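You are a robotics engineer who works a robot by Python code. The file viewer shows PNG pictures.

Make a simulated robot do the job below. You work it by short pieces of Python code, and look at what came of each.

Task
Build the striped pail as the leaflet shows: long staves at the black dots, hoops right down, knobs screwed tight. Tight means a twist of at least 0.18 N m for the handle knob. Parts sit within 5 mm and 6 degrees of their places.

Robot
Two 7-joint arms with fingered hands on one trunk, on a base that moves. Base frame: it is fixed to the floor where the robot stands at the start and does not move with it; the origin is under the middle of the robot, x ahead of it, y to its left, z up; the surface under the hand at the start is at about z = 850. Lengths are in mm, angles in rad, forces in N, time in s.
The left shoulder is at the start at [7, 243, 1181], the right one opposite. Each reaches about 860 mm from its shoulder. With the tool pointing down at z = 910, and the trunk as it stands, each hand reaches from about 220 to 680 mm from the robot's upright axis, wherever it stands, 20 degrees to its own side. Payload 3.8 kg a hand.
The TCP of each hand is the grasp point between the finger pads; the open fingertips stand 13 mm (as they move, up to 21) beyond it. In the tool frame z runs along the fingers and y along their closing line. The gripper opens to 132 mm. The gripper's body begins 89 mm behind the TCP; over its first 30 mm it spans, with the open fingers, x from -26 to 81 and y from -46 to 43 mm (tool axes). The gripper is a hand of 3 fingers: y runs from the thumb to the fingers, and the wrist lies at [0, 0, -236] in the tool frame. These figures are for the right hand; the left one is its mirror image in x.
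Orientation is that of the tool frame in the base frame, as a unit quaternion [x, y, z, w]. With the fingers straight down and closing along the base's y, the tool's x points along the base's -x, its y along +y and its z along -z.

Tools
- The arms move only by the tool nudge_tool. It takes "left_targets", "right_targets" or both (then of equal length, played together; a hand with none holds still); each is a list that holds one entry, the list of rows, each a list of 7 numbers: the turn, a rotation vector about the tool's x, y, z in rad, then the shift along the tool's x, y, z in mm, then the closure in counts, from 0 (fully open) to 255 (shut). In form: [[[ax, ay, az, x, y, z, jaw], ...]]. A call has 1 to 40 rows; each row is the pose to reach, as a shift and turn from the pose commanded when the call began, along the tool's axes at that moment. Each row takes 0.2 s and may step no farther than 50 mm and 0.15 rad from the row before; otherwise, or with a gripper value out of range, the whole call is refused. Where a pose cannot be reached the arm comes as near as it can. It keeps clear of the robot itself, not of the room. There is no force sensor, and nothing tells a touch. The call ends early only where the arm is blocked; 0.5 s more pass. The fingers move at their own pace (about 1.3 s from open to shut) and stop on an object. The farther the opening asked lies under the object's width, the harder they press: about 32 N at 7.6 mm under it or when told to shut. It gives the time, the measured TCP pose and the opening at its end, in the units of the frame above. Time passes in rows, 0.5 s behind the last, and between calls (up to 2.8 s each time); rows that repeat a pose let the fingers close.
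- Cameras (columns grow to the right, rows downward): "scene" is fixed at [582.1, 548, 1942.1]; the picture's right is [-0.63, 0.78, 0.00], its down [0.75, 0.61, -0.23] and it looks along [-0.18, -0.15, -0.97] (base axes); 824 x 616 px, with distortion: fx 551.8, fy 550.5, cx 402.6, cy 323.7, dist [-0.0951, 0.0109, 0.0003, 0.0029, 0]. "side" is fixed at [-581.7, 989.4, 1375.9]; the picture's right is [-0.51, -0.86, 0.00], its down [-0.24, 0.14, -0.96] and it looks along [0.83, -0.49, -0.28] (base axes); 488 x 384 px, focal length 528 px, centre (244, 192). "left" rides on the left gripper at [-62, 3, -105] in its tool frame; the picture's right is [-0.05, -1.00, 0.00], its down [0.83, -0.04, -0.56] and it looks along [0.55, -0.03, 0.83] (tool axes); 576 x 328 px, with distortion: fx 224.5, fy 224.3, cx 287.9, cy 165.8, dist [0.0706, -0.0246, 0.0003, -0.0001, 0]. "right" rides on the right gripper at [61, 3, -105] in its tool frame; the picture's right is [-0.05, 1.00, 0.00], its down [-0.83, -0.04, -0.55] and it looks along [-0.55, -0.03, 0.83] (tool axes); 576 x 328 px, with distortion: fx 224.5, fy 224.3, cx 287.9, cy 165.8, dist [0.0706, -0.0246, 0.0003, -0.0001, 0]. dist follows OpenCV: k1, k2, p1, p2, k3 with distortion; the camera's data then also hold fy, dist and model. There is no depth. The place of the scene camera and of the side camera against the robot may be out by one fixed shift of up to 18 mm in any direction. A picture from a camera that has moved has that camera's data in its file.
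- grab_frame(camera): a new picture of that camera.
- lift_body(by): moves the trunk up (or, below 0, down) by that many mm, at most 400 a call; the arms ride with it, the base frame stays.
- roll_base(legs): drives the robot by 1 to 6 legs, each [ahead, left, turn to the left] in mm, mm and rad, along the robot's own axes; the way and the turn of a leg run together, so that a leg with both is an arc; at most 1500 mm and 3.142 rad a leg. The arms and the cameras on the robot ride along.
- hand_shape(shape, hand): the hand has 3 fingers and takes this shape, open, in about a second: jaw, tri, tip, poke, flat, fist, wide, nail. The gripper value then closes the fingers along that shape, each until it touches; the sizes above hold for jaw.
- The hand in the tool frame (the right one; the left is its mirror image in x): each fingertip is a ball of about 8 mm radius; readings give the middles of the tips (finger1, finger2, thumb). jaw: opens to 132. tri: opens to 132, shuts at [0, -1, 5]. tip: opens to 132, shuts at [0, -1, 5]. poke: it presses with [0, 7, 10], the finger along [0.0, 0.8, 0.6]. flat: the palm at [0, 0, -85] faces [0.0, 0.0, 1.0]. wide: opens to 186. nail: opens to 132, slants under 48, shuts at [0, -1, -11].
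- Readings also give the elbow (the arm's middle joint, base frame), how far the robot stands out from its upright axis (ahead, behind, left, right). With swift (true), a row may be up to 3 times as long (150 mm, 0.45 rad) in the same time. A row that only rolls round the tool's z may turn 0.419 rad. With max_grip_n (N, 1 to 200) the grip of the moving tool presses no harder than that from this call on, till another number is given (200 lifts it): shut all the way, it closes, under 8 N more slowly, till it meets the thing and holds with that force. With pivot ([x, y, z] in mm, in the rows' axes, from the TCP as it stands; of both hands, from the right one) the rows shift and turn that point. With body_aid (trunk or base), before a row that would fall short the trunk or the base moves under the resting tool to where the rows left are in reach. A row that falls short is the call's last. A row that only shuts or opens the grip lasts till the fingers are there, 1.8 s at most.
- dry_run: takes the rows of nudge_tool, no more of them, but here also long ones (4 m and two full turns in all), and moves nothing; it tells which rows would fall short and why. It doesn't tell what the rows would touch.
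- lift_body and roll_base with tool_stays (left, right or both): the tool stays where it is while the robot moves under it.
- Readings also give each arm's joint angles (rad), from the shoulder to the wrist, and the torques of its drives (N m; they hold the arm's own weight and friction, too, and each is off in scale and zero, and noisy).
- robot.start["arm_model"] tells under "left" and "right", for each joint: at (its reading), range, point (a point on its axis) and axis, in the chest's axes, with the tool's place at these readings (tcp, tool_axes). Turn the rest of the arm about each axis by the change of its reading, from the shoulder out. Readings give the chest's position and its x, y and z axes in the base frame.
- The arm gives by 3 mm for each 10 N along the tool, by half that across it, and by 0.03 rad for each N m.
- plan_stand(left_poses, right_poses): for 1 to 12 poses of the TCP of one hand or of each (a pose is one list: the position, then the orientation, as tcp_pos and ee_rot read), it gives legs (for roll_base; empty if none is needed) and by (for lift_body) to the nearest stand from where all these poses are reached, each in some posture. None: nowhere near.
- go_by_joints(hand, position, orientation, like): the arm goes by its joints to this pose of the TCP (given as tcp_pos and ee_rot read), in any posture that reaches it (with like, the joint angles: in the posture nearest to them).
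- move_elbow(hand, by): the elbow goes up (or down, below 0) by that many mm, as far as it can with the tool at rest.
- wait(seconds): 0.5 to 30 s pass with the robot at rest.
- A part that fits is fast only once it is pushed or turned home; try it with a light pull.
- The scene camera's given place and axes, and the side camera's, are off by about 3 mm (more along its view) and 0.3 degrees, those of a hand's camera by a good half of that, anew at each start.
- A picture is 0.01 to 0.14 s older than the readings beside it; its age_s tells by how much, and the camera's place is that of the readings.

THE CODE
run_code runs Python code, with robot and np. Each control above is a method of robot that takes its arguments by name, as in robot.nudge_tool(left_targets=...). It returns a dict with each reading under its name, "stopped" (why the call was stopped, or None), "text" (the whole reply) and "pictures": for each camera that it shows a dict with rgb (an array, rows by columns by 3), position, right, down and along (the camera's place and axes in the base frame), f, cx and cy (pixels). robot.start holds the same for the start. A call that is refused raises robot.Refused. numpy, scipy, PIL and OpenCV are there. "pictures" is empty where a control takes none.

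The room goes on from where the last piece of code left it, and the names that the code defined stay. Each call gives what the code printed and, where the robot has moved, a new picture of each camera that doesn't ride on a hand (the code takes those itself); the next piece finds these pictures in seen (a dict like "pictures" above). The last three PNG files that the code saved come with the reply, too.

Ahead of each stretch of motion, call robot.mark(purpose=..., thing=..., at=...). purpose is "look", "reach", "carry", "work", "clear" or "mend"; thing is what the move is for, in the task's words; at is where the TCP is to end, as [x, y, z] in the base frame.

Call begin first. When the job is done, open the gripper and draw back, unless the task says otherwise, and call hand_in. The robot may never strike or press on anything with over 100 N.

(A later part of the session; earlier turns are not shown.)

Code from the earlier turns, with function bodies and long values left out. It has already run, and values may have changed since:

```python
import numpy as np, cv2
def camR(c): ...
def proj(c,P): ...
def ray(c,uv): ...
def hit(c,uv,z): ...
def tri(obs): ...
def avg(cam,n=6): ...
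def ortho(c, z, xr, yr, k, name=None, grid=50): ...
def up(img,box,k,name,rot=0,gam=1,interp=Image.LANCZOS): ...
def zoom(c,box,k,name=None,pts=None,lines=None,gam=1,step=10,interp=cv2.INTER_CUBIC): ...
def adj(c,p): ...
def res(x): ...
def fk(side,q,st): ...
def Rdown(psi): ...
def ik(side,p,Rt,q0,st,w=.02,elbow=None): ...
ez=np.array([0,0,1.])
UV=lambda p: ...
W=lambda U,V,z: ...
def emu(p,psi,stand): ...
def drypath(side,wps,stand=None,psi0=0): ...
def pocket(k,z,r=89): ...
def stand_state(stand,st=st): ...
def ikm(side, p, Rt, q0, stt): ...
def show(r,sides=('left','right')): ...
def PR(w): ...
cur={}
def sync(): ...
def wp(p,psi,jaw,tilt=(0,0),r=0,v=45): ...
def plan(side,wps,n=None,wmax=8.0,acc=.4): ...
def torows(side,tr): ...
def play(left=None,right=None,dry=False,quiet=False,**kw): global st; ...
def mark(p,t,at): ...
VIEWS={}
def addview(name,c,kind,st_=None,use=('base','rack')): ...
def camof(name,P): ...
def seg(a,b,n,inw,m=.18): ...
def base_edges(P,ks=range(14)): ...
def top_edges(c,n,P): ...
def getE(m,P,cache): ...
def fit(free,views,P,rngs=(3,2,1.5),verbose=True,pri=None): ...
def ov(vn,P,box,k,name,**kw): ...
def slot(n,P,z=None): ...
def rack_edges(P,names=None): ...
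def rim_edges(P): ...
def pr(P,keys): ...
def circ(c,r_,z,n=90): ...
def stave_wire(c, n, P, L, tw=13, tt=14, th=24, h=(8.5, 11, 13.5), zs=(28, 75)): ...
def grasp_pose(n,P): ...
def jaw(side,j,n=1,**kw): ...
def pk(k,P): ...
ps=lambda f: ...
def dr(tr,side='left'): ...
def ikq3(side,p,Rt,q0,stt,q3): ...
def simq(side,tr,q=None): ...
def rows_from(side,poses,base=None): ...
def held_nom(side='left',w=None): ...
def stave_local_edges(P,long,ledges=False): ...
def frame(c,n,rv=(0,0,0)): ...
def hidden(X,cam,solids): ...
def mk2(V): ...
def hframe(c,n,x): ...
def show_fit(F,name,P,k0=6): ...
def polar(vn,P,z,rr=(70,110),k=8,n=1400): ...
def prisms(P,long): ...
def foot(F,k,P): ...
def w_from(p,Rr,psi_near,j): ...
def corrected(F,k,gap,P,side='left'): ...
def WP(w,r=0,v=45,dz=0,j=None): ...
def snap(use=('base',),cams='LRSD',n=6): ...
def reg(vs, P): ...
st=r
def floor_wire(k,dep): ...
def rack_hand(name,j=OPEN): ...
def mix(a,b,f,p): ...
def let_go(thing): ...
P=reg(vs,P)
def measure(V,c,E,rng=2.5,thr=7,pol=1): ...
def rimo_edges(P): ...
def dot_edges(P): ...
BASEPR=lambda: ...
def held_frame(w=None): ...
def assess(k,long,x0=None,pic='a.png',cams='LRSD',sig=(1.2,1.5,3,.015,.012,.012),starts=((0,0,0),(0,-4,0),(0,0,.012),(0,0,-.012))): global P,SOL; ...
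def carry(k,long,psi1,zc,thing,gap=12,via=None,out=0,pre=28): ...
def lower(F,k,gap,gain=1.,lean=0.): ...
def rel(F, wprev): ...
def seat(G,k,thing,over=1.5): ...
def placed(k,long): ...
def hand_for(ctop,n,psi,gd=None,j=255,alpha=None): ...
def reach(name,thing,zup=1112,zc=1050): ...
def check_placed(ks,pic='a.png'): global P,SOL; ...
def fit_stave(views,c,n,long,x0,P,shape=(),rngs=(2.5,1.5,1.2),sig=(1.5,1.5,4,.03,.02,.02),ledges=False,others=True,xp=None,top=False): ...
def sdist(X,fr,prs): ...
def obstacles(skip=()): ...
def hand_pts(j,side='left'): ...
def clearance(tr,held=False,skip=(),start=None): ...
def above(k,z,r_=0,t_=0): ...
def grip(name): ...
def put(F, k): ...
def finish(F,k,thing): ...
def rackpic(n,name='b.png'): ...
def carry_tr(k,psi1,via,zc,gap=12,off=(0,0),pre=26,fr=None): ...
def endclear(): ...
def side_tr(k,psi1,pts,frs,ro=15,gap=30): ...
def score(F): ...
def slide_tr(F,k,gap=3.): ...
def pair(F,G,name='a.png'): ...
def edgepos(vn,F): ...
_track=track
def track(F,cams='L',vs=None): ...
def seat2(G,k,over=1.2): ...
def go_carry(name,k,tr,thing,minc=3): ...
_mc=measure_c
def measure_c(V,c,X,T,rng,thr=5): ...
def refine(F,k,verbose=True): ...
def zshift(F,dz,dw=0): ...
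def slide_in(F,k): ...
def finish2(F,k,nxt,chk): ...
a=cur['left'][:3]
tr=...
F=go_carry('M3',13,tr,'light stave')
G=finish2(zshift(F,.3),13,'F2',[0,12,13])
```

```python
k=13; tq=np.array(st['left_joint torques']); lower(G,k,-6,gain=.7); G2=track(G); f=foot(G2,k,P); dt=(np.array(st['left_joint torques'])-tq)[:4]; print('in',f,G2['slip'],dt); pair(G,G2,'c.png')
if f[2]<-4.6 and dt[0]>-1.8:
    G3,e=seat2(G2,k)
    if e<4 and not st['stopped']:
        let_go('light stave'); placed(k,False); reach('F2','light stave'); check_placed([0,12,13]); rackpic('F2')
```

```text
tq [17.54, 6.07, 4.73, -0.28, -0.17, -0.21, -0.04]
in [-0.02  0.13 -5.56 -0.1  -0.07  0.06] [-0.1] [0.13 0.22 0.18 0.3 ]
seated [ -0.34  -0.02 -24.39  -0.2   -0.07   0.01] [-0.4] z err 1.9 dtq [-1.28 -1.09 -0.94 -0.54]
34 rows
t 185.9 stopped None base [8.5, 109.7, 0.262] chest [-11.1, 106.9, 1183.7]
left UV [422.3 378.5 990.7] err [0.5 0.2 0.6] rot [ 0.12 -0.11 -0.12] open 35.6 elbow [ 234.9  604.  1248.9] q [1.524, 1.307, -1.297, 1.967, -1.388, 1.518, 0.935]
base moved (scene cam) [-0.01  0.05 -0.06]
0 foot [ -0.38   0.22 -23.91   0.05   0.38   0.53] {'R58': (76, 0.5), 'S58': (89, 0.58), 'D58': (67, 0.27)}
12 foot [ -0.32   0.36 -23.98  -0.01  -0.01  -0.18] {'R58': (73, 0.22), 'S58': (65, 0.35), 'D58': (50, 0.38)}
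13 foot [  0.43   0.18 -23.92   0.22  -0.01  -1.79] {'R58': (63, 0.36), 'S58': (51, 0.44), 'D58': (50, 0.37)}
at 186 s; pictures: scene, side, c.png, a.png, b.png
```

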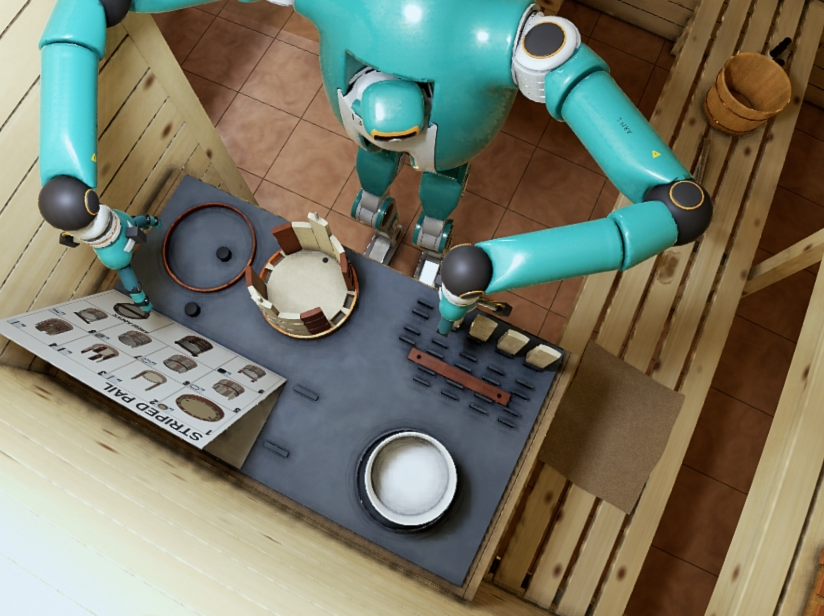

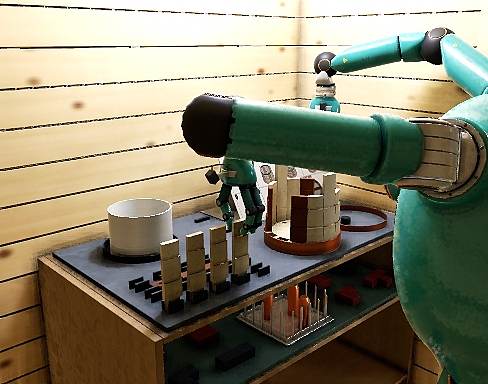

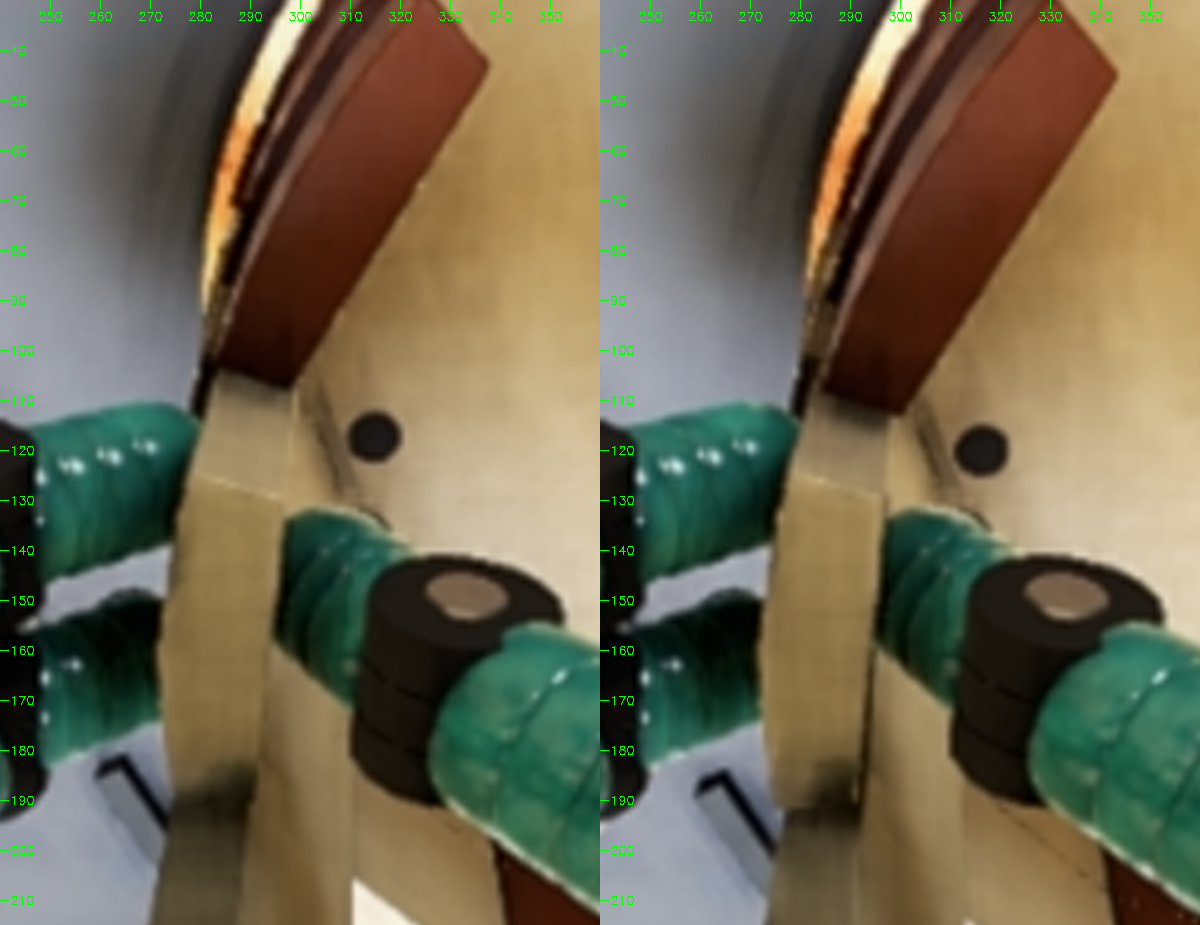

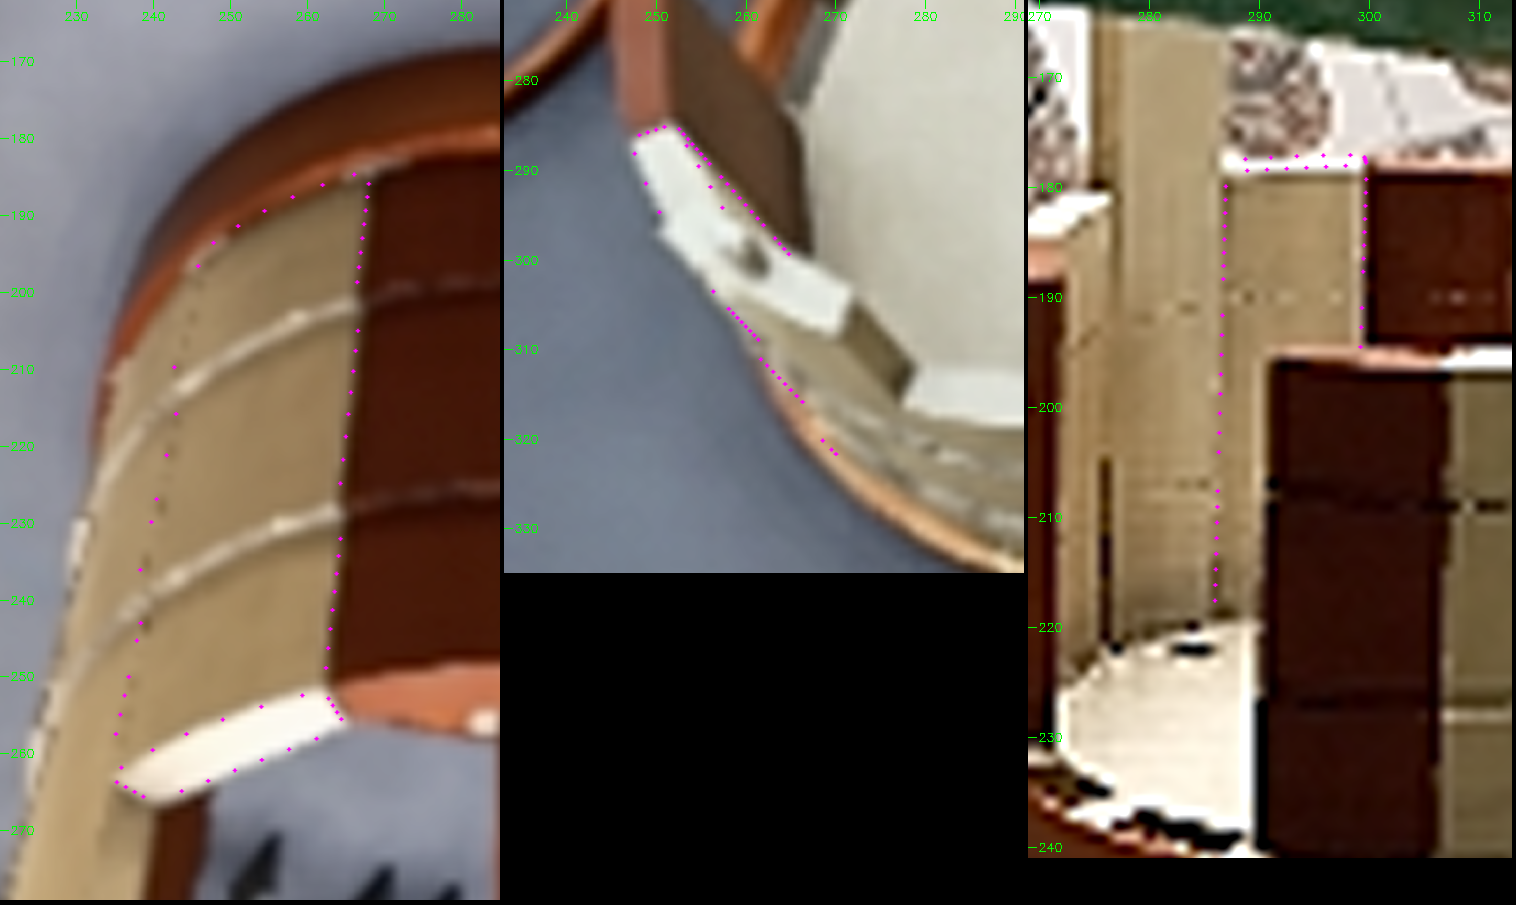

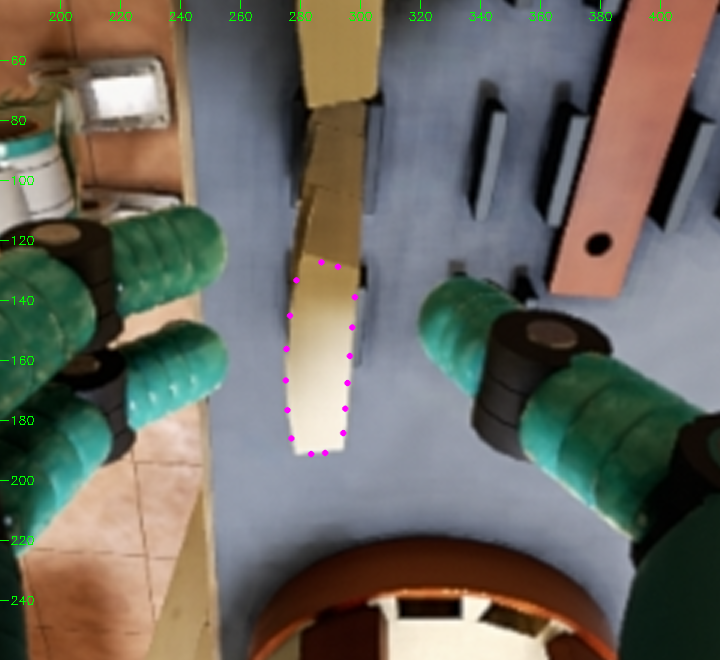

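```python
def edgepos(vn,F):
    V=VIEWS[vn]; c=camof(vn,P); cc,M=F['fr']; po=prisms(P,False)[0][0]; mk2(V); out=[]
    for i,j in((1,2),(8,0)):
        X,T,_=seg(cc+M@np.r_[po[i],0],cc+M@np.r_[po[j],0],6,ez,.2)
        m=V['mask2']; V['mask2']=m*0; ok,q,nv=_mc(V,c,X,T,3.); V['mask2']=m
        out.append(np.median((q-proj(c,X))[ok,1]) if ok.any() else np.nan)
    return np.array(out)
def track(F,cams='L',vs=None):
    G=_track(F,cams,vs); G['e0']=F.get('e0',None)
    if G['e0'] is None: G['e0']=edgepos(F['vs'][0],F)
    d=edgepos(G['vs'][0],G)-G['e0']; d=d[np.isfinite(d)]
    G['slip']=np.round([d[np.abs(d).argmin()] if len(d) else 0],2); return G
grip('F2')
a=cur['left'][:3]
tr=side_tr(11,pk(11,P)[2]-90,[np.r_[a[:2],1075],W(470,230,1156),W(490,80,1156),above(11,1140,20,-6)],[.05,.5,.9,1],)
F=go_carry('F2',11,tr,'light stave')
```

```text
grip 6.8 [[-12.0, 10.1, 4.4], [11.6, 10.0, 5.5], [-0.4, -10.2, 2.9]]
22 {('held', 12): (4.6, 21)}
22 rows
t 192.4 stopped None base [8.5, 109.7, 0.262] chest [-9.0, 107.9, 1183.2]
left UV [ 501.6   -5.3 1054. ] err [-0.5 -0.4  1.8] rot [ 0.07 -0.19 -0.01] open 6.8 elbow [ 347.1  268.3 1293. ] q [2.028, 0.239, -1.48, 1.028, -1.185, 1.468, 2.85]
x [-0.147  0.348  2.111 -0.014  0.002 -0.015] {'L59': (73, 0.55), 'R59': (65, 0.65), 'S59': (41, 0.19), 'D59': (16, 0.25)} 
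foot [14.53  0.66 32.12 -0.78  0.13 -0.89] view corr [np.float64(0.1), np.float64(0.5), np.float64(-0.1), np.float64(0.4), np.float64(-0.2), np.float64(-0.3)]
refined [-0.129  0.396  2.025 -0.014  0.002 -0.016] [14.5   0.72 32.04 -0.8   0.13 -0.9 ] [65.1, 41.3, 36.3, 12.1]
at 192 s; pictures: scene, side, a.png
```

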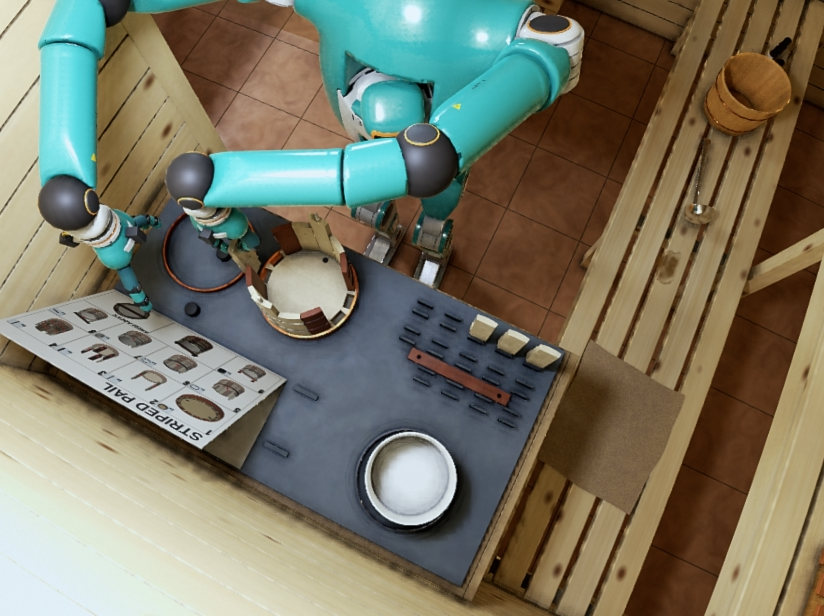

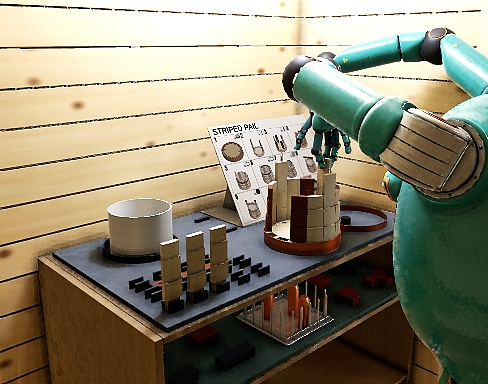

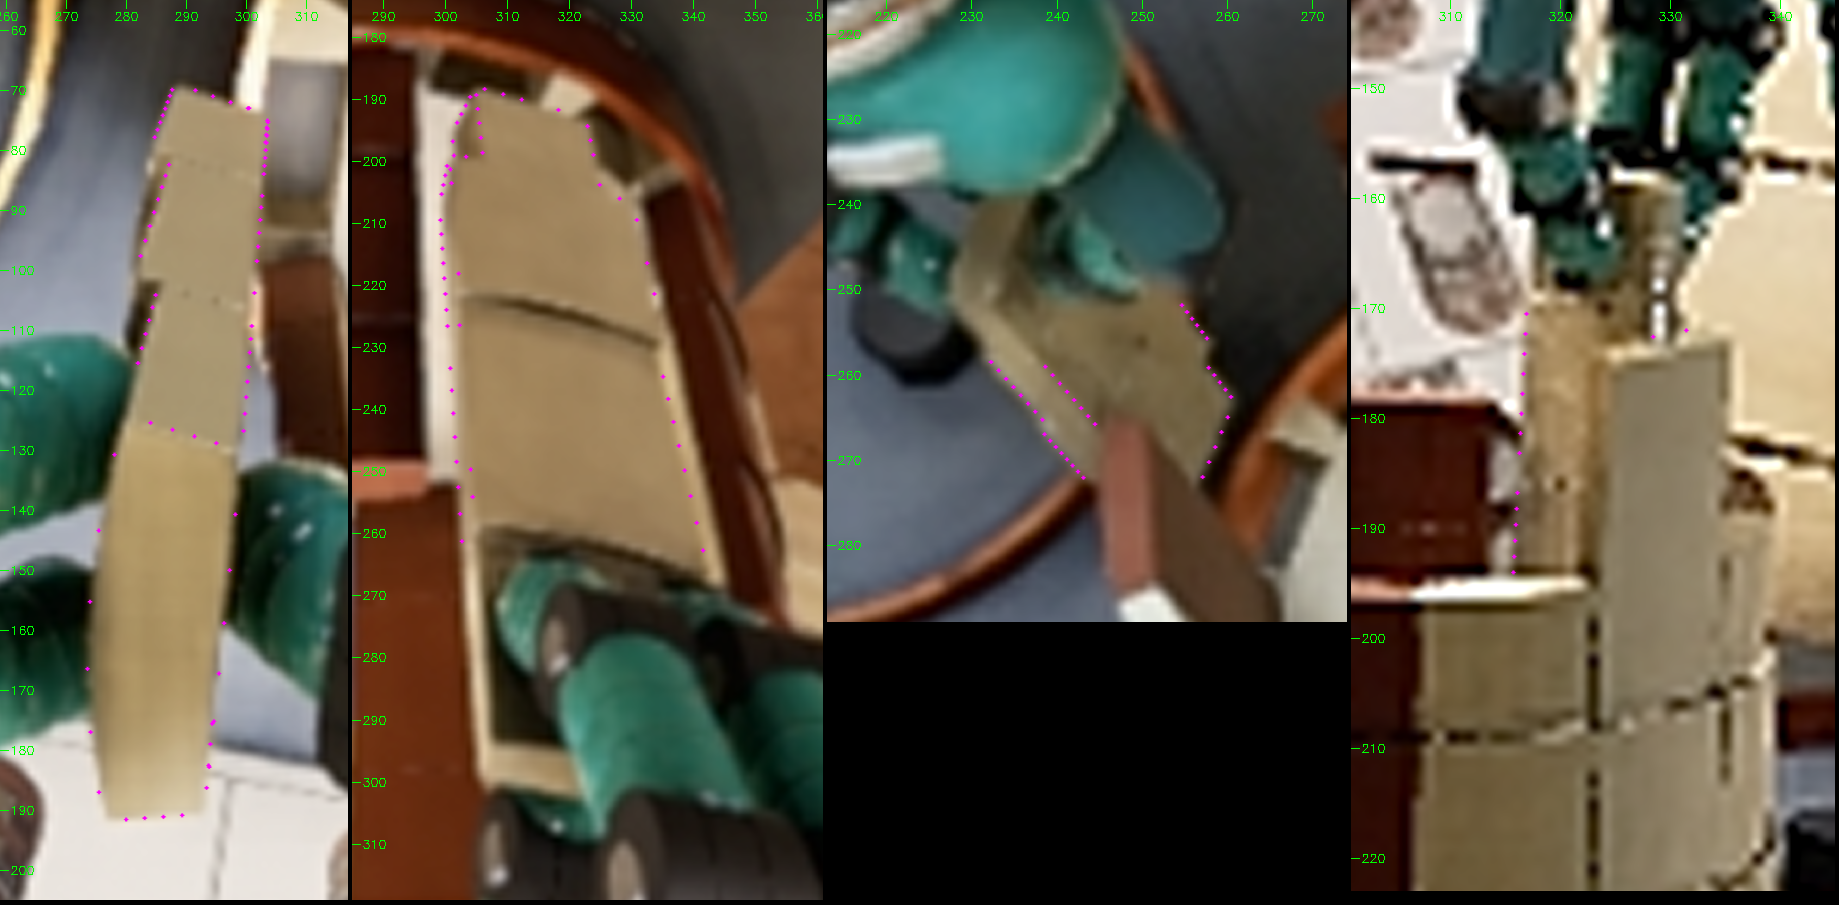

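```python
G=finish2(zshift(F,.3),11,'F3',[12,11])
```

```text
mouth [-0.09 -0.13  1.56 -0.24 -0.15  0.12] [-0.33]
tq [16.49, 6.75, 4.82, -2.46, -0.13, -0.2, -0.13]
in [-0.26  0.98 -5.98 -0.23 -0.09  0.15] [0.14] [ 0.28  0.05  0.09 -0.45]
seated [ -0.27   0.1  -24.43  -0.22  -0.13   0.15] [-0.1] z err 1.9 dtq [-1.36 -0.96 -0.83  0.25]
21 rows
t 202.4 stopped None base [8.5, 109.7, 0.262] chest [-10.7, 106.5, 1184.8]
left UV [422.5 438.8 991.2] err [0.5 0.5 1.1] rot [ 0.01  0.12 -0.28] open 36.7 elbow [ 203.2  621.5 1251.4] q [1.484, 1.433, -1.307, 1.92, -1.375, 1.504, 0.75]
base moved (scene cam) [ 0.03  0.05 -0.01]
12 foot [ -0.16   0.27 -24.02  -0.03   0.03  -0.33] {'R63': (73, 0.23), 'S63': (64, 0.2), 'D63': (40, 0.37)}
11 foot [ -0.48   1.05 -24.08  -0.17   0.13   0.17] {'R63': (73, 0.24), 'S63': (64, 0.19), 'D63': (22, 0.25)}
at 202 s; pictures: scene, side, c.png, a.png, b.png
```

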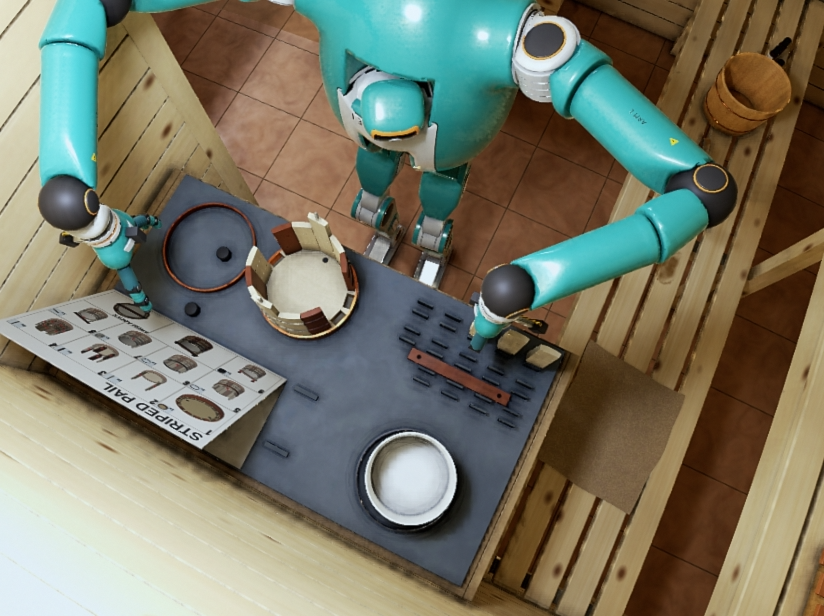

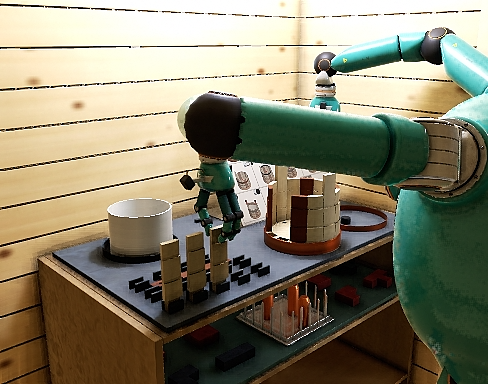

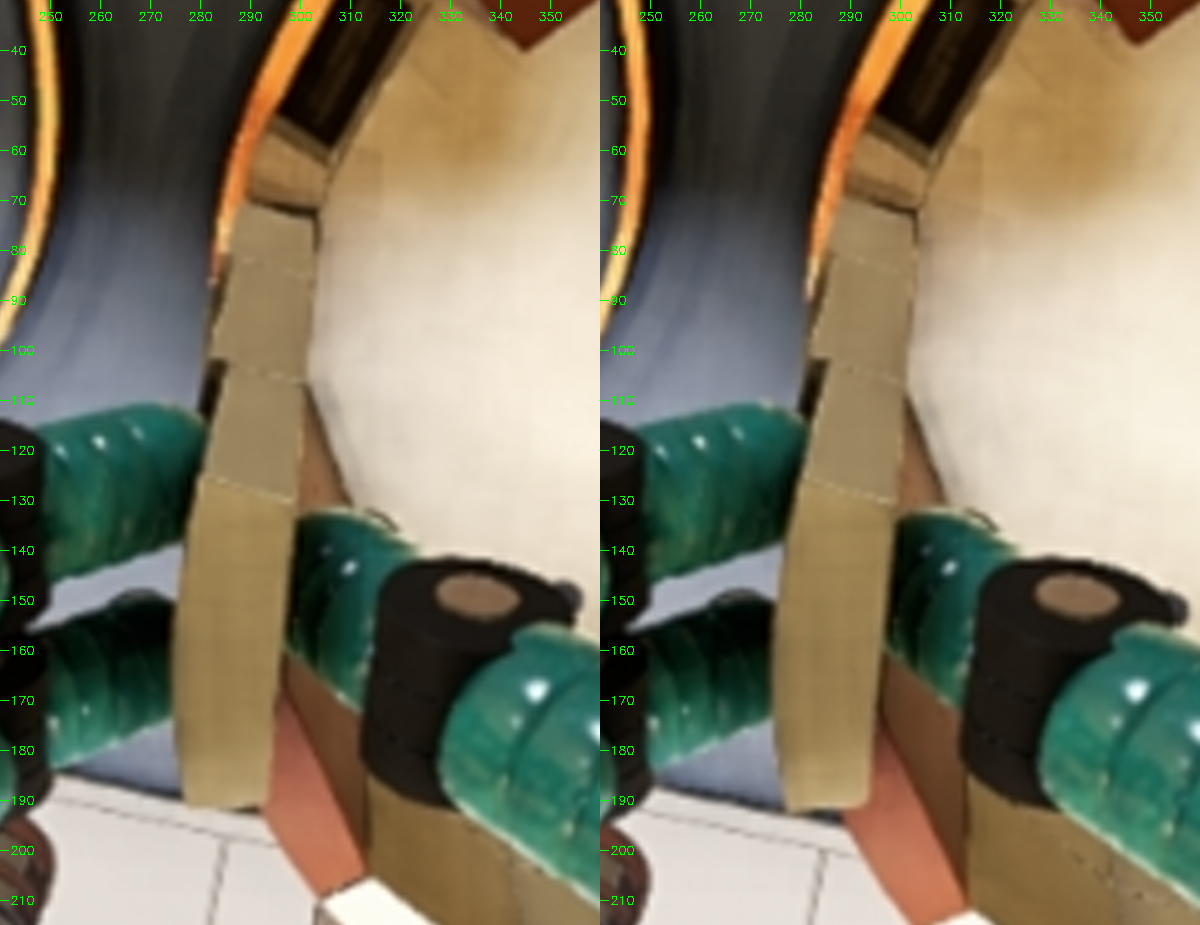

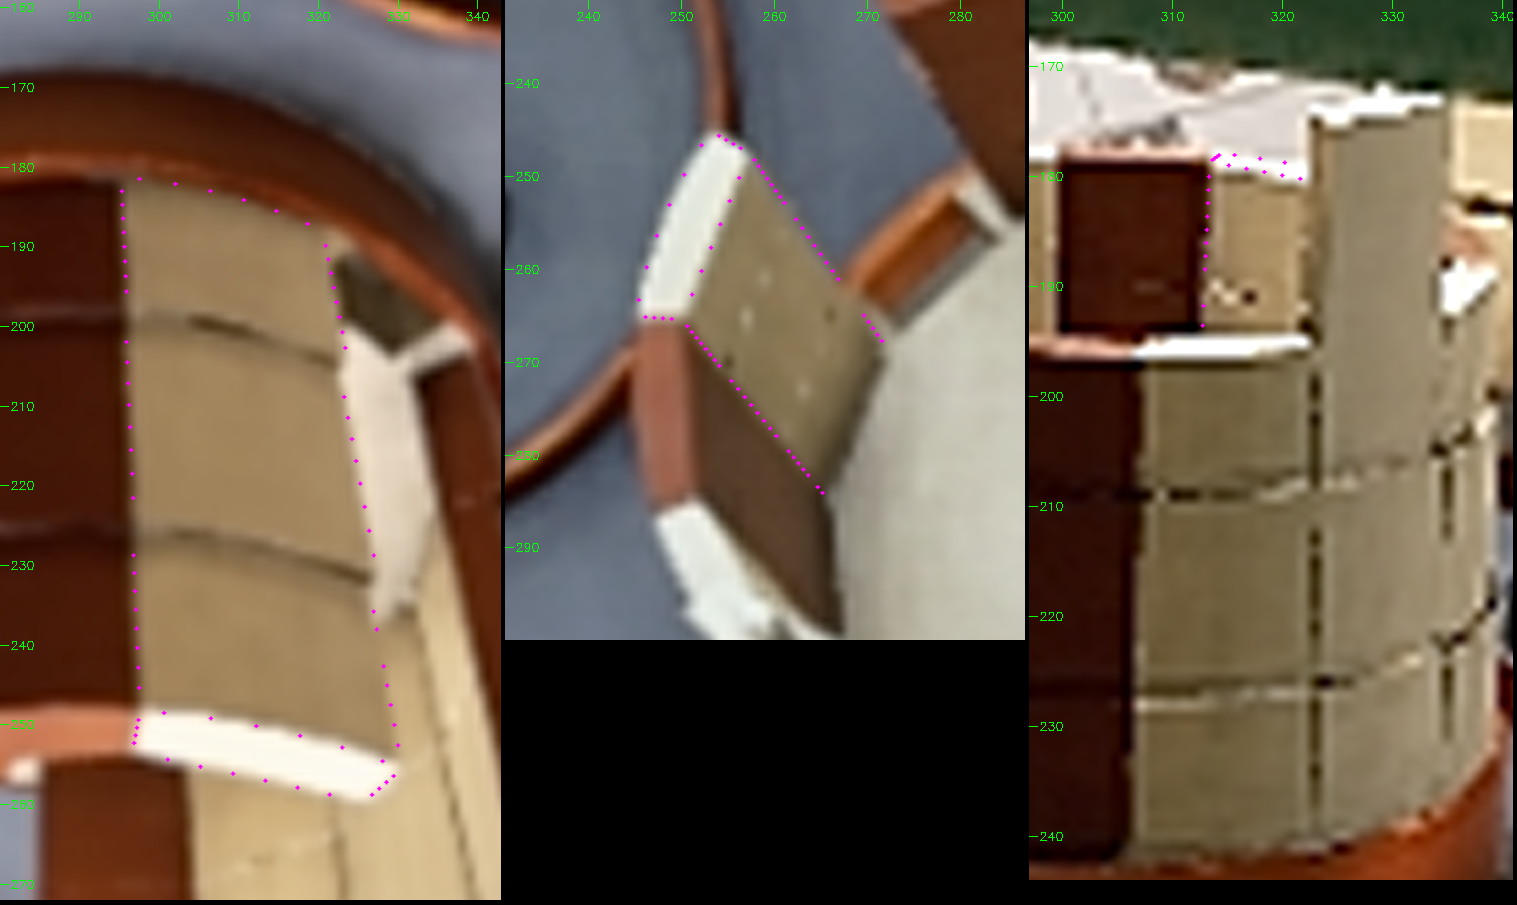

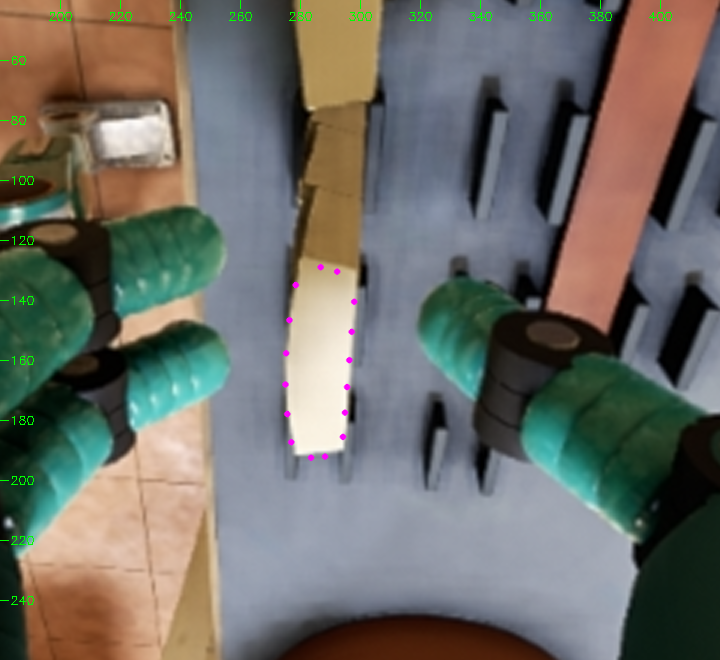

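```python
grip('F3')
a=cur['left'][:3]
tr=side_tr(10,pk(10,P)[2]-90,[np.r_[a[:2],1075],W(470,230,1156),W(480,80,1156),above(10,1154,26,0),above(10,1100,22,0)],[.05,.5,.9,1,1],)
F=go_carry('F3',10,tr,'light stave')
```

```text
grip 5.7 [[-12.2, 9.6, 4.8], [11.5, 11.3, 4.6], [0.3, -12.8, 3.8]]
20 {('held', 9): (4.6, 19), ('held', 11): (4.6, 19)}
20 rows
t 208.5 stopped None base [8.5, 109.7, 0.262] chest [-10.3, 106.7, 1184.4]
left UV [ 456.6   -0.2 1051. ] err [-0.3  1.2 -1.2] rot [-0.02  0.21  0.01] open 5.7 elbow [ 347.   288.1 1302.6] q [2.019, 0.309, -1.457, 1.246, -1.176, 1.445, 2.545]
x [-0.628  0.418 -0.173 -0.014  0.008 -0.033] {'L64': (65, 0.55), 'R64': (70, 0.46), 'S64': (52, 0.2), 'D64': (27, 0.24)} 
foot [13.99  1.52 29.85 -0.81  0.45 -1.89] view corr [np.float64(0.7), np.float64(-0.6), np.float64(-0.6), np.float64(-1.1), np.float64(-0.5), np.float64(-1.0)]
refined [-0.578  0.416 -0.119 -0.014  0.007 -0.037] [14.03  1.5  29.9  -0.81  0.44 -2.09] [53.7, 51.3, 43.5, 22.4]
at 209 s; pictures: scene, side, a.png
```

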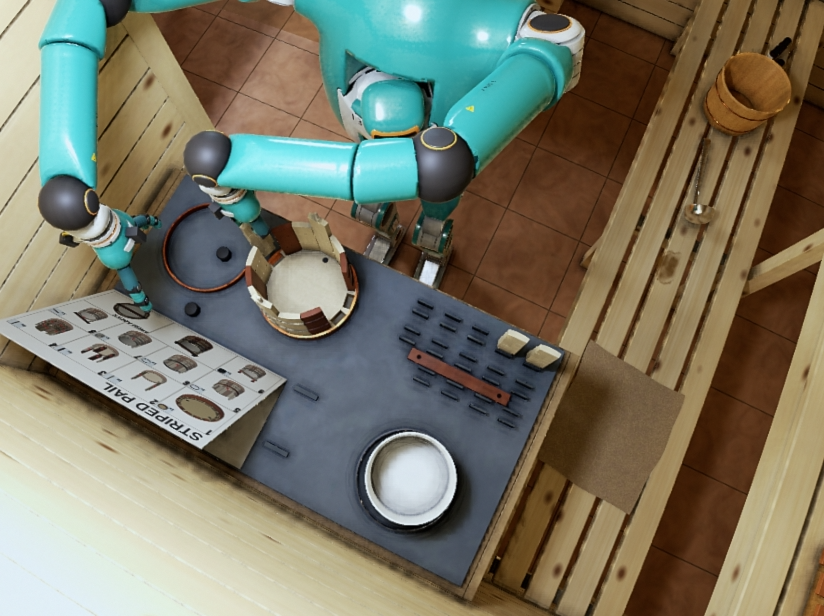

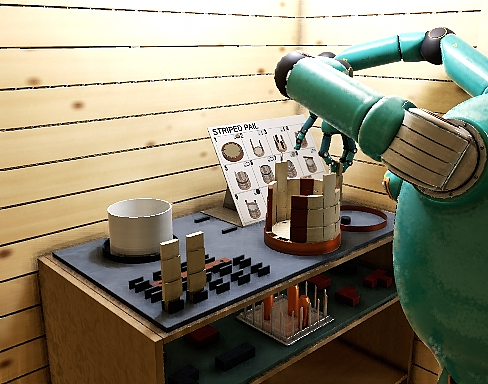

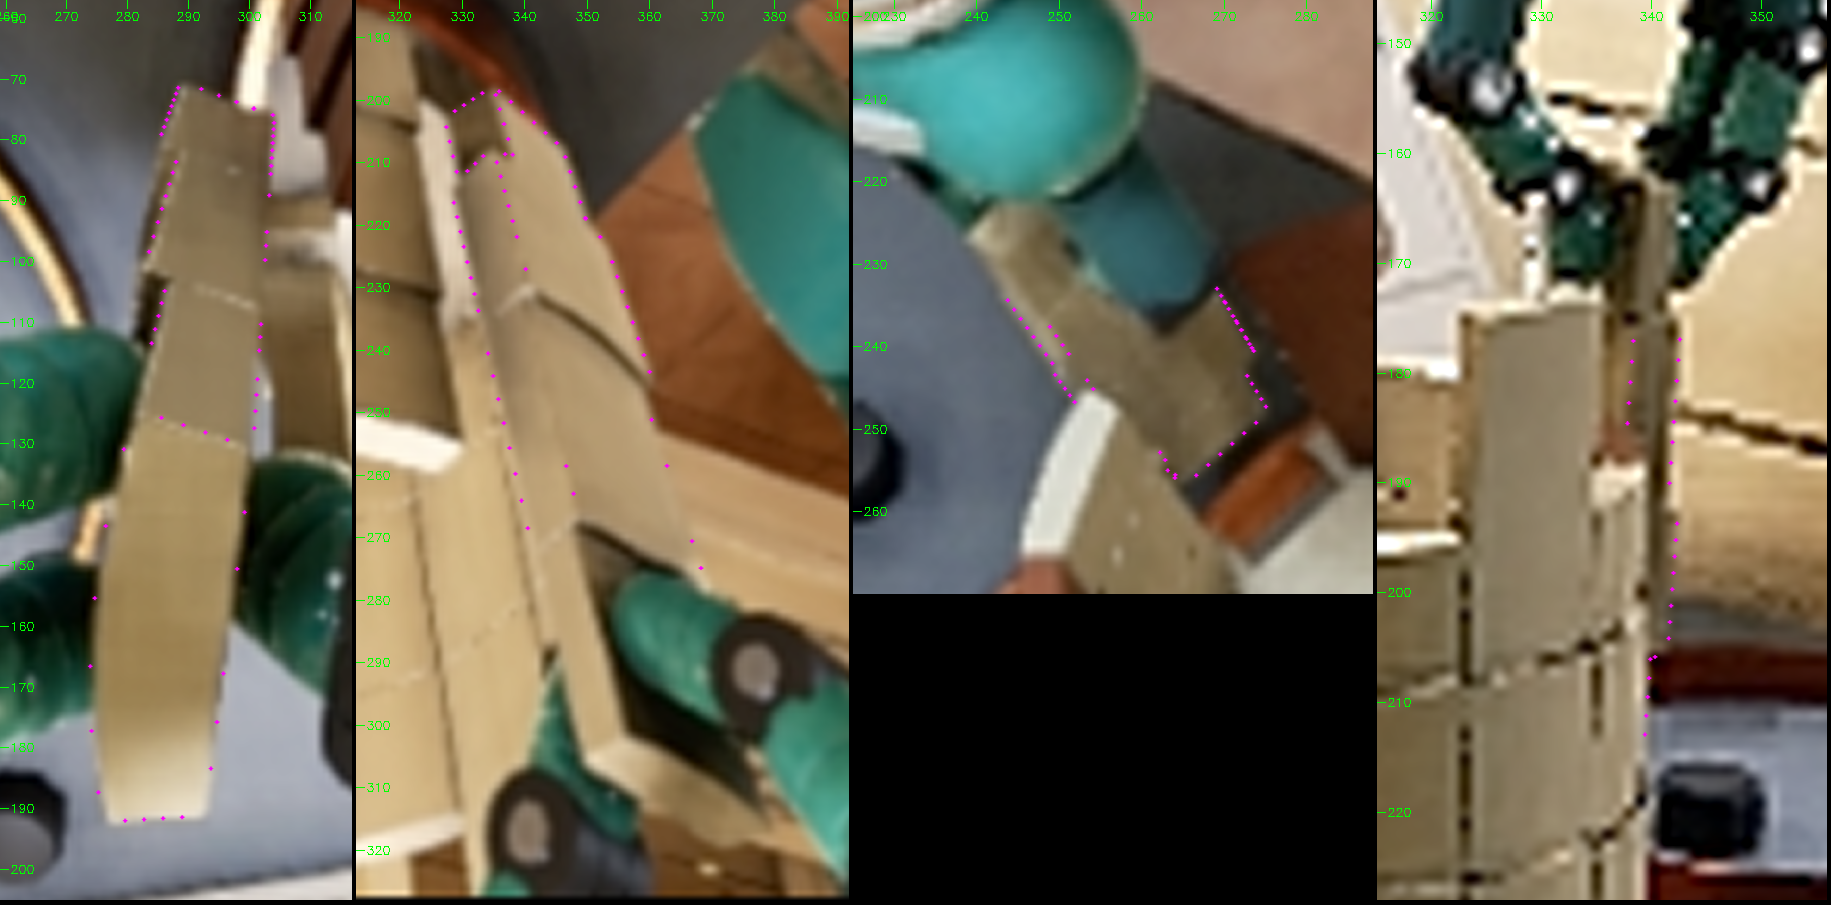

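```python
G=finish2(zshift(F,.3),10,'F4',[9,11,10])
```

```text
mouth [ 0.2   0.28  3.96 -0.12  0.1  -0.26] [-0.]
tq [16.08, 6.53, 5.4, -1.78, -0.07, -0.23, -0.05]
in [ 0.38  0.52 -6.58 -0.15  0.07 -0.22] [-0.] [0.23 0.23 0.22 0.32]
seated [  0.06   1.36 -23.63  -0.03   0.15  -0.26] [1.] z err 0.3 dtq [-0.89 -0.64 -0.73 -0.36]
19 rows
t 218.1 stopped None base [8.5, 109.7, 0.262] chest [-10.2, 106.7, 1184.5]
left UV [421.1 499.  989.9] err [-1.1  0.3 -0.2] rot [0.1  0.22 0.13] open 34.9 elbow [ 167.8  636.6 1258.9] q [1.461, 1.539, -1.337, 1.852, -1.361, 1.487, 0.574]
base moved (scene cam) [0.04 0.02 0.  ]
9 foot [ -0.25   0.32 -24.24   0.04   0.01   1.37] {'R68': (21, 0.83), 'S68': (77, 0.54), 'D68': (36, 0.26)}
11 foot [ -1.4    1.43 -24.37  -0.38   0.24  -0.5 ] {'R68': (58, 0.28), 'S68': (63, 0.53), 'D68': (22, 0.27)}
10 foot [ -0.53   0.34 -24.26  -0.06   0.13  -1.2 ] {'R68': (73, 0.23), 'S68': (65, 0.34), 'D68': (1, 1.11)}
at 218 s; pictures: scene, side, c.png, a.png, b.png
```

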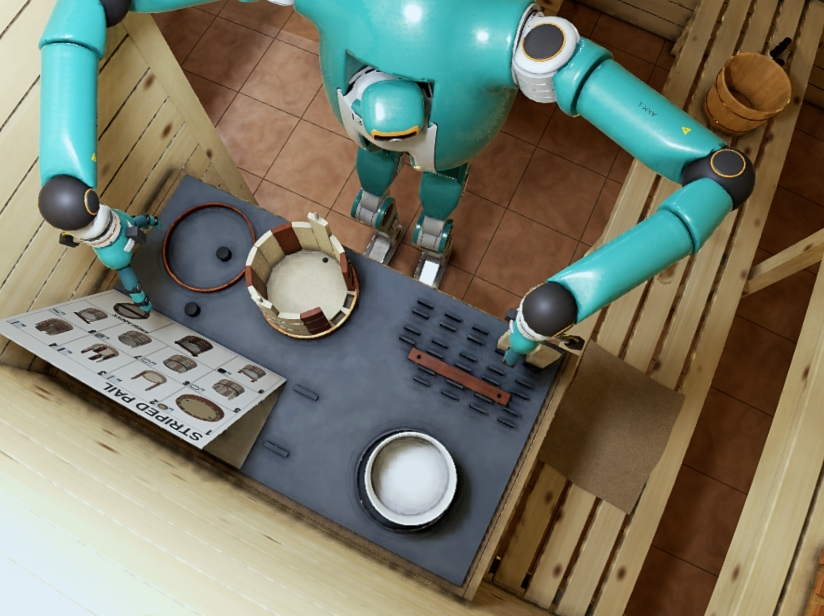

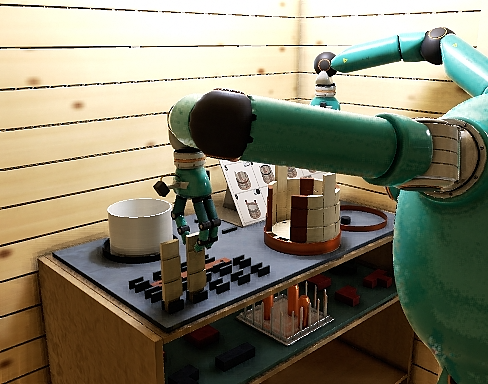

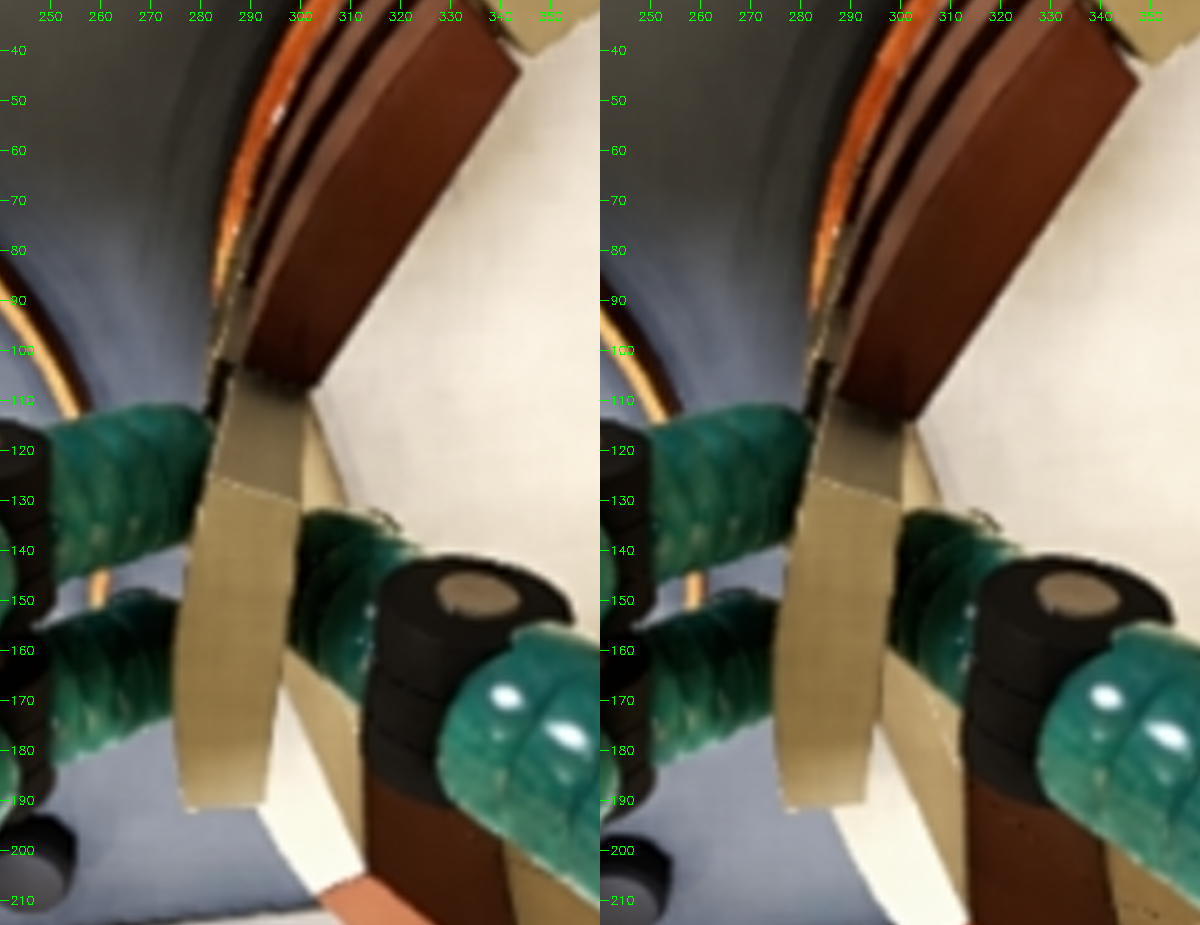

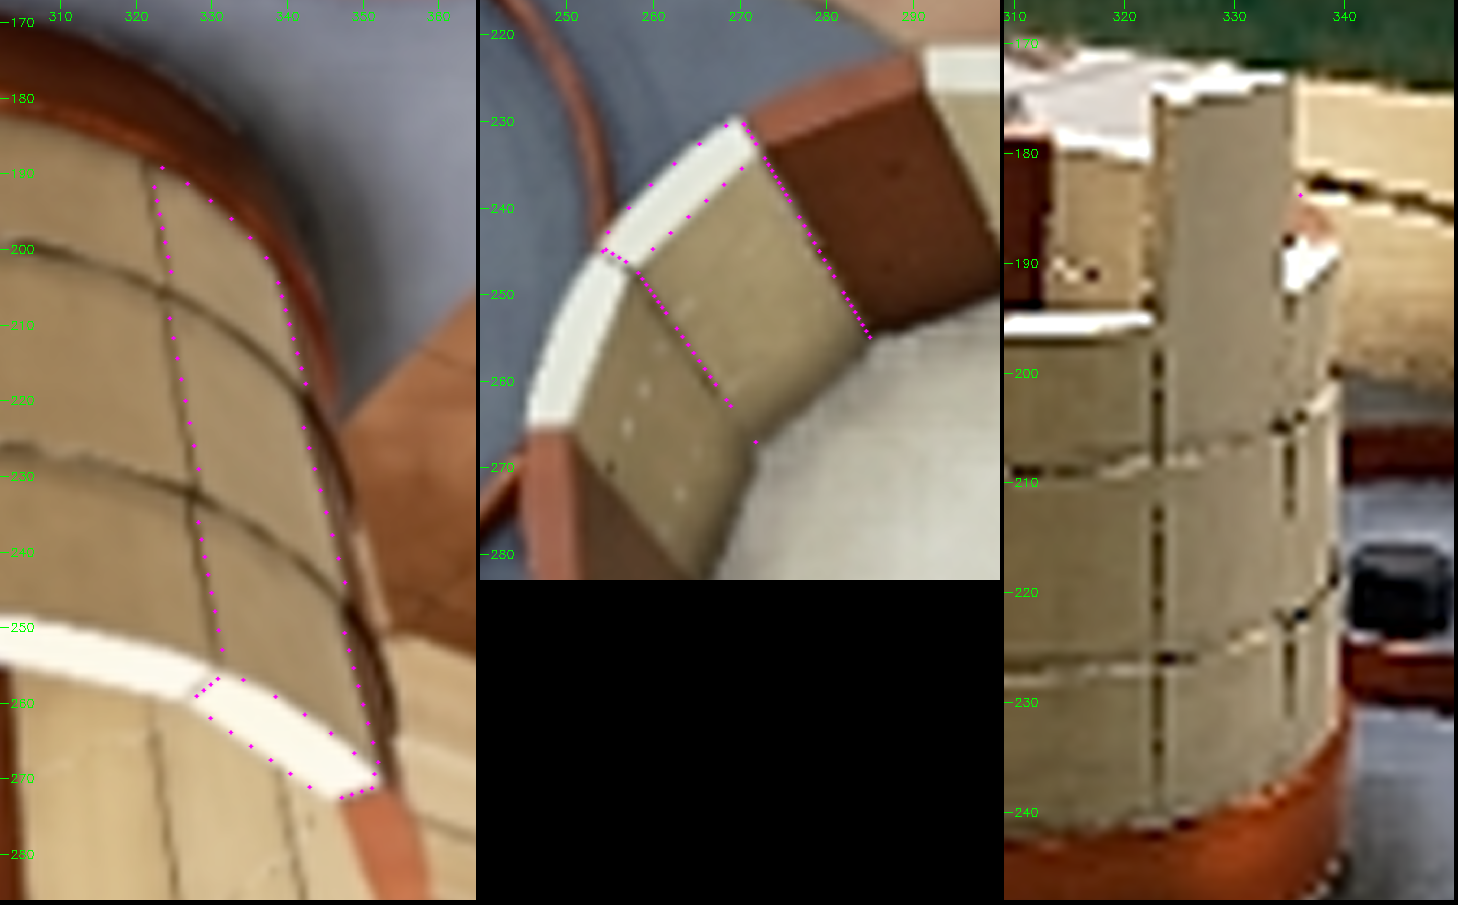

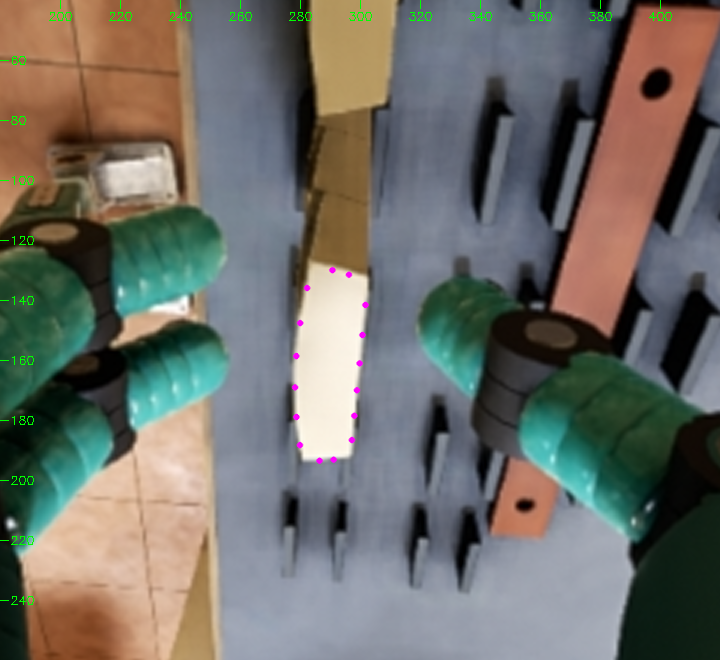

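```python
import inspect
grip('F4'); a=cur['left'][:3]
tr=side_tr(4,pk(4,P)[2]-90,[np.r_[a[:2],1056],above(4,1058,48,0)],[.02,1])
F=go_carry('F4',4,tr,'light stave')
print(st['left_joints'] if 'left_joints' in st else [k for k in st])
```

```text
grip 5.9 [[-11.4, 8.7, 5.0], [12.3, 10.7, 5.0], [-0.1, -11.7, 4.2]]
16 {('held', 5): (4.6, 15)}
16 rows
t 223.3 stopped None base [8.5, 109.7, 0.262] chest [-10.4, 105.9, 1183.8]
left UV [ 471.3  197.7 1053.8] err [-0.9 -0.5  1.6] rot [-0.05  0.08 -0.13] open 6.1 elbow [ 345.2  452.4 1267.1] q [1.763, 0.764, -1.257, 1.642, -1.384, 1.688, -0.211]
x [ 0.402  1.456  2.837 -0.022  0.007 -0.009] {'L69': (40, 1.04), 'R69': (58, 0.38), 'S69': (47, 0.77), 'D69': (79, 0.3)} 
foot [13.89  2.45 32.87 -1.27  0.41 -0.51] view corr [np.float64(-0.1), np.float64(-0.1), np.float64(-0.3), np.float64(0.1), np.float64(0.1), np.float64(-0.2)]
refined [ 0.053  1.726  2.906 -0.03   0.005 -0.024] [12.4   2.51 32.97 -1.73  0.32 -1.35] [75.1, 45.7, 31.1, 52.8]
['stopped', 'text', 'clock', 'left_tcp_pos', 'left_ee_rot', 'left_opening', 'left_shape', 'left_fingertips', 'left_joint angles', 'left_joint torques', 'left_elbow', 'right_tcp_pos', 'right_ee_rot', 'right_opening', 'right_shape', 'right_fingertips', 'right_joint angles', 'right_joint torques', 'right_elbow', "left joints allow a turn about the tool's z of", 'trunk travel left (down, up)', 'robot x, y, heading', 'stands out', 'chest position', 'chest axes', 'pictures']
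at 223 s; pictures: scene, side, a.png
```

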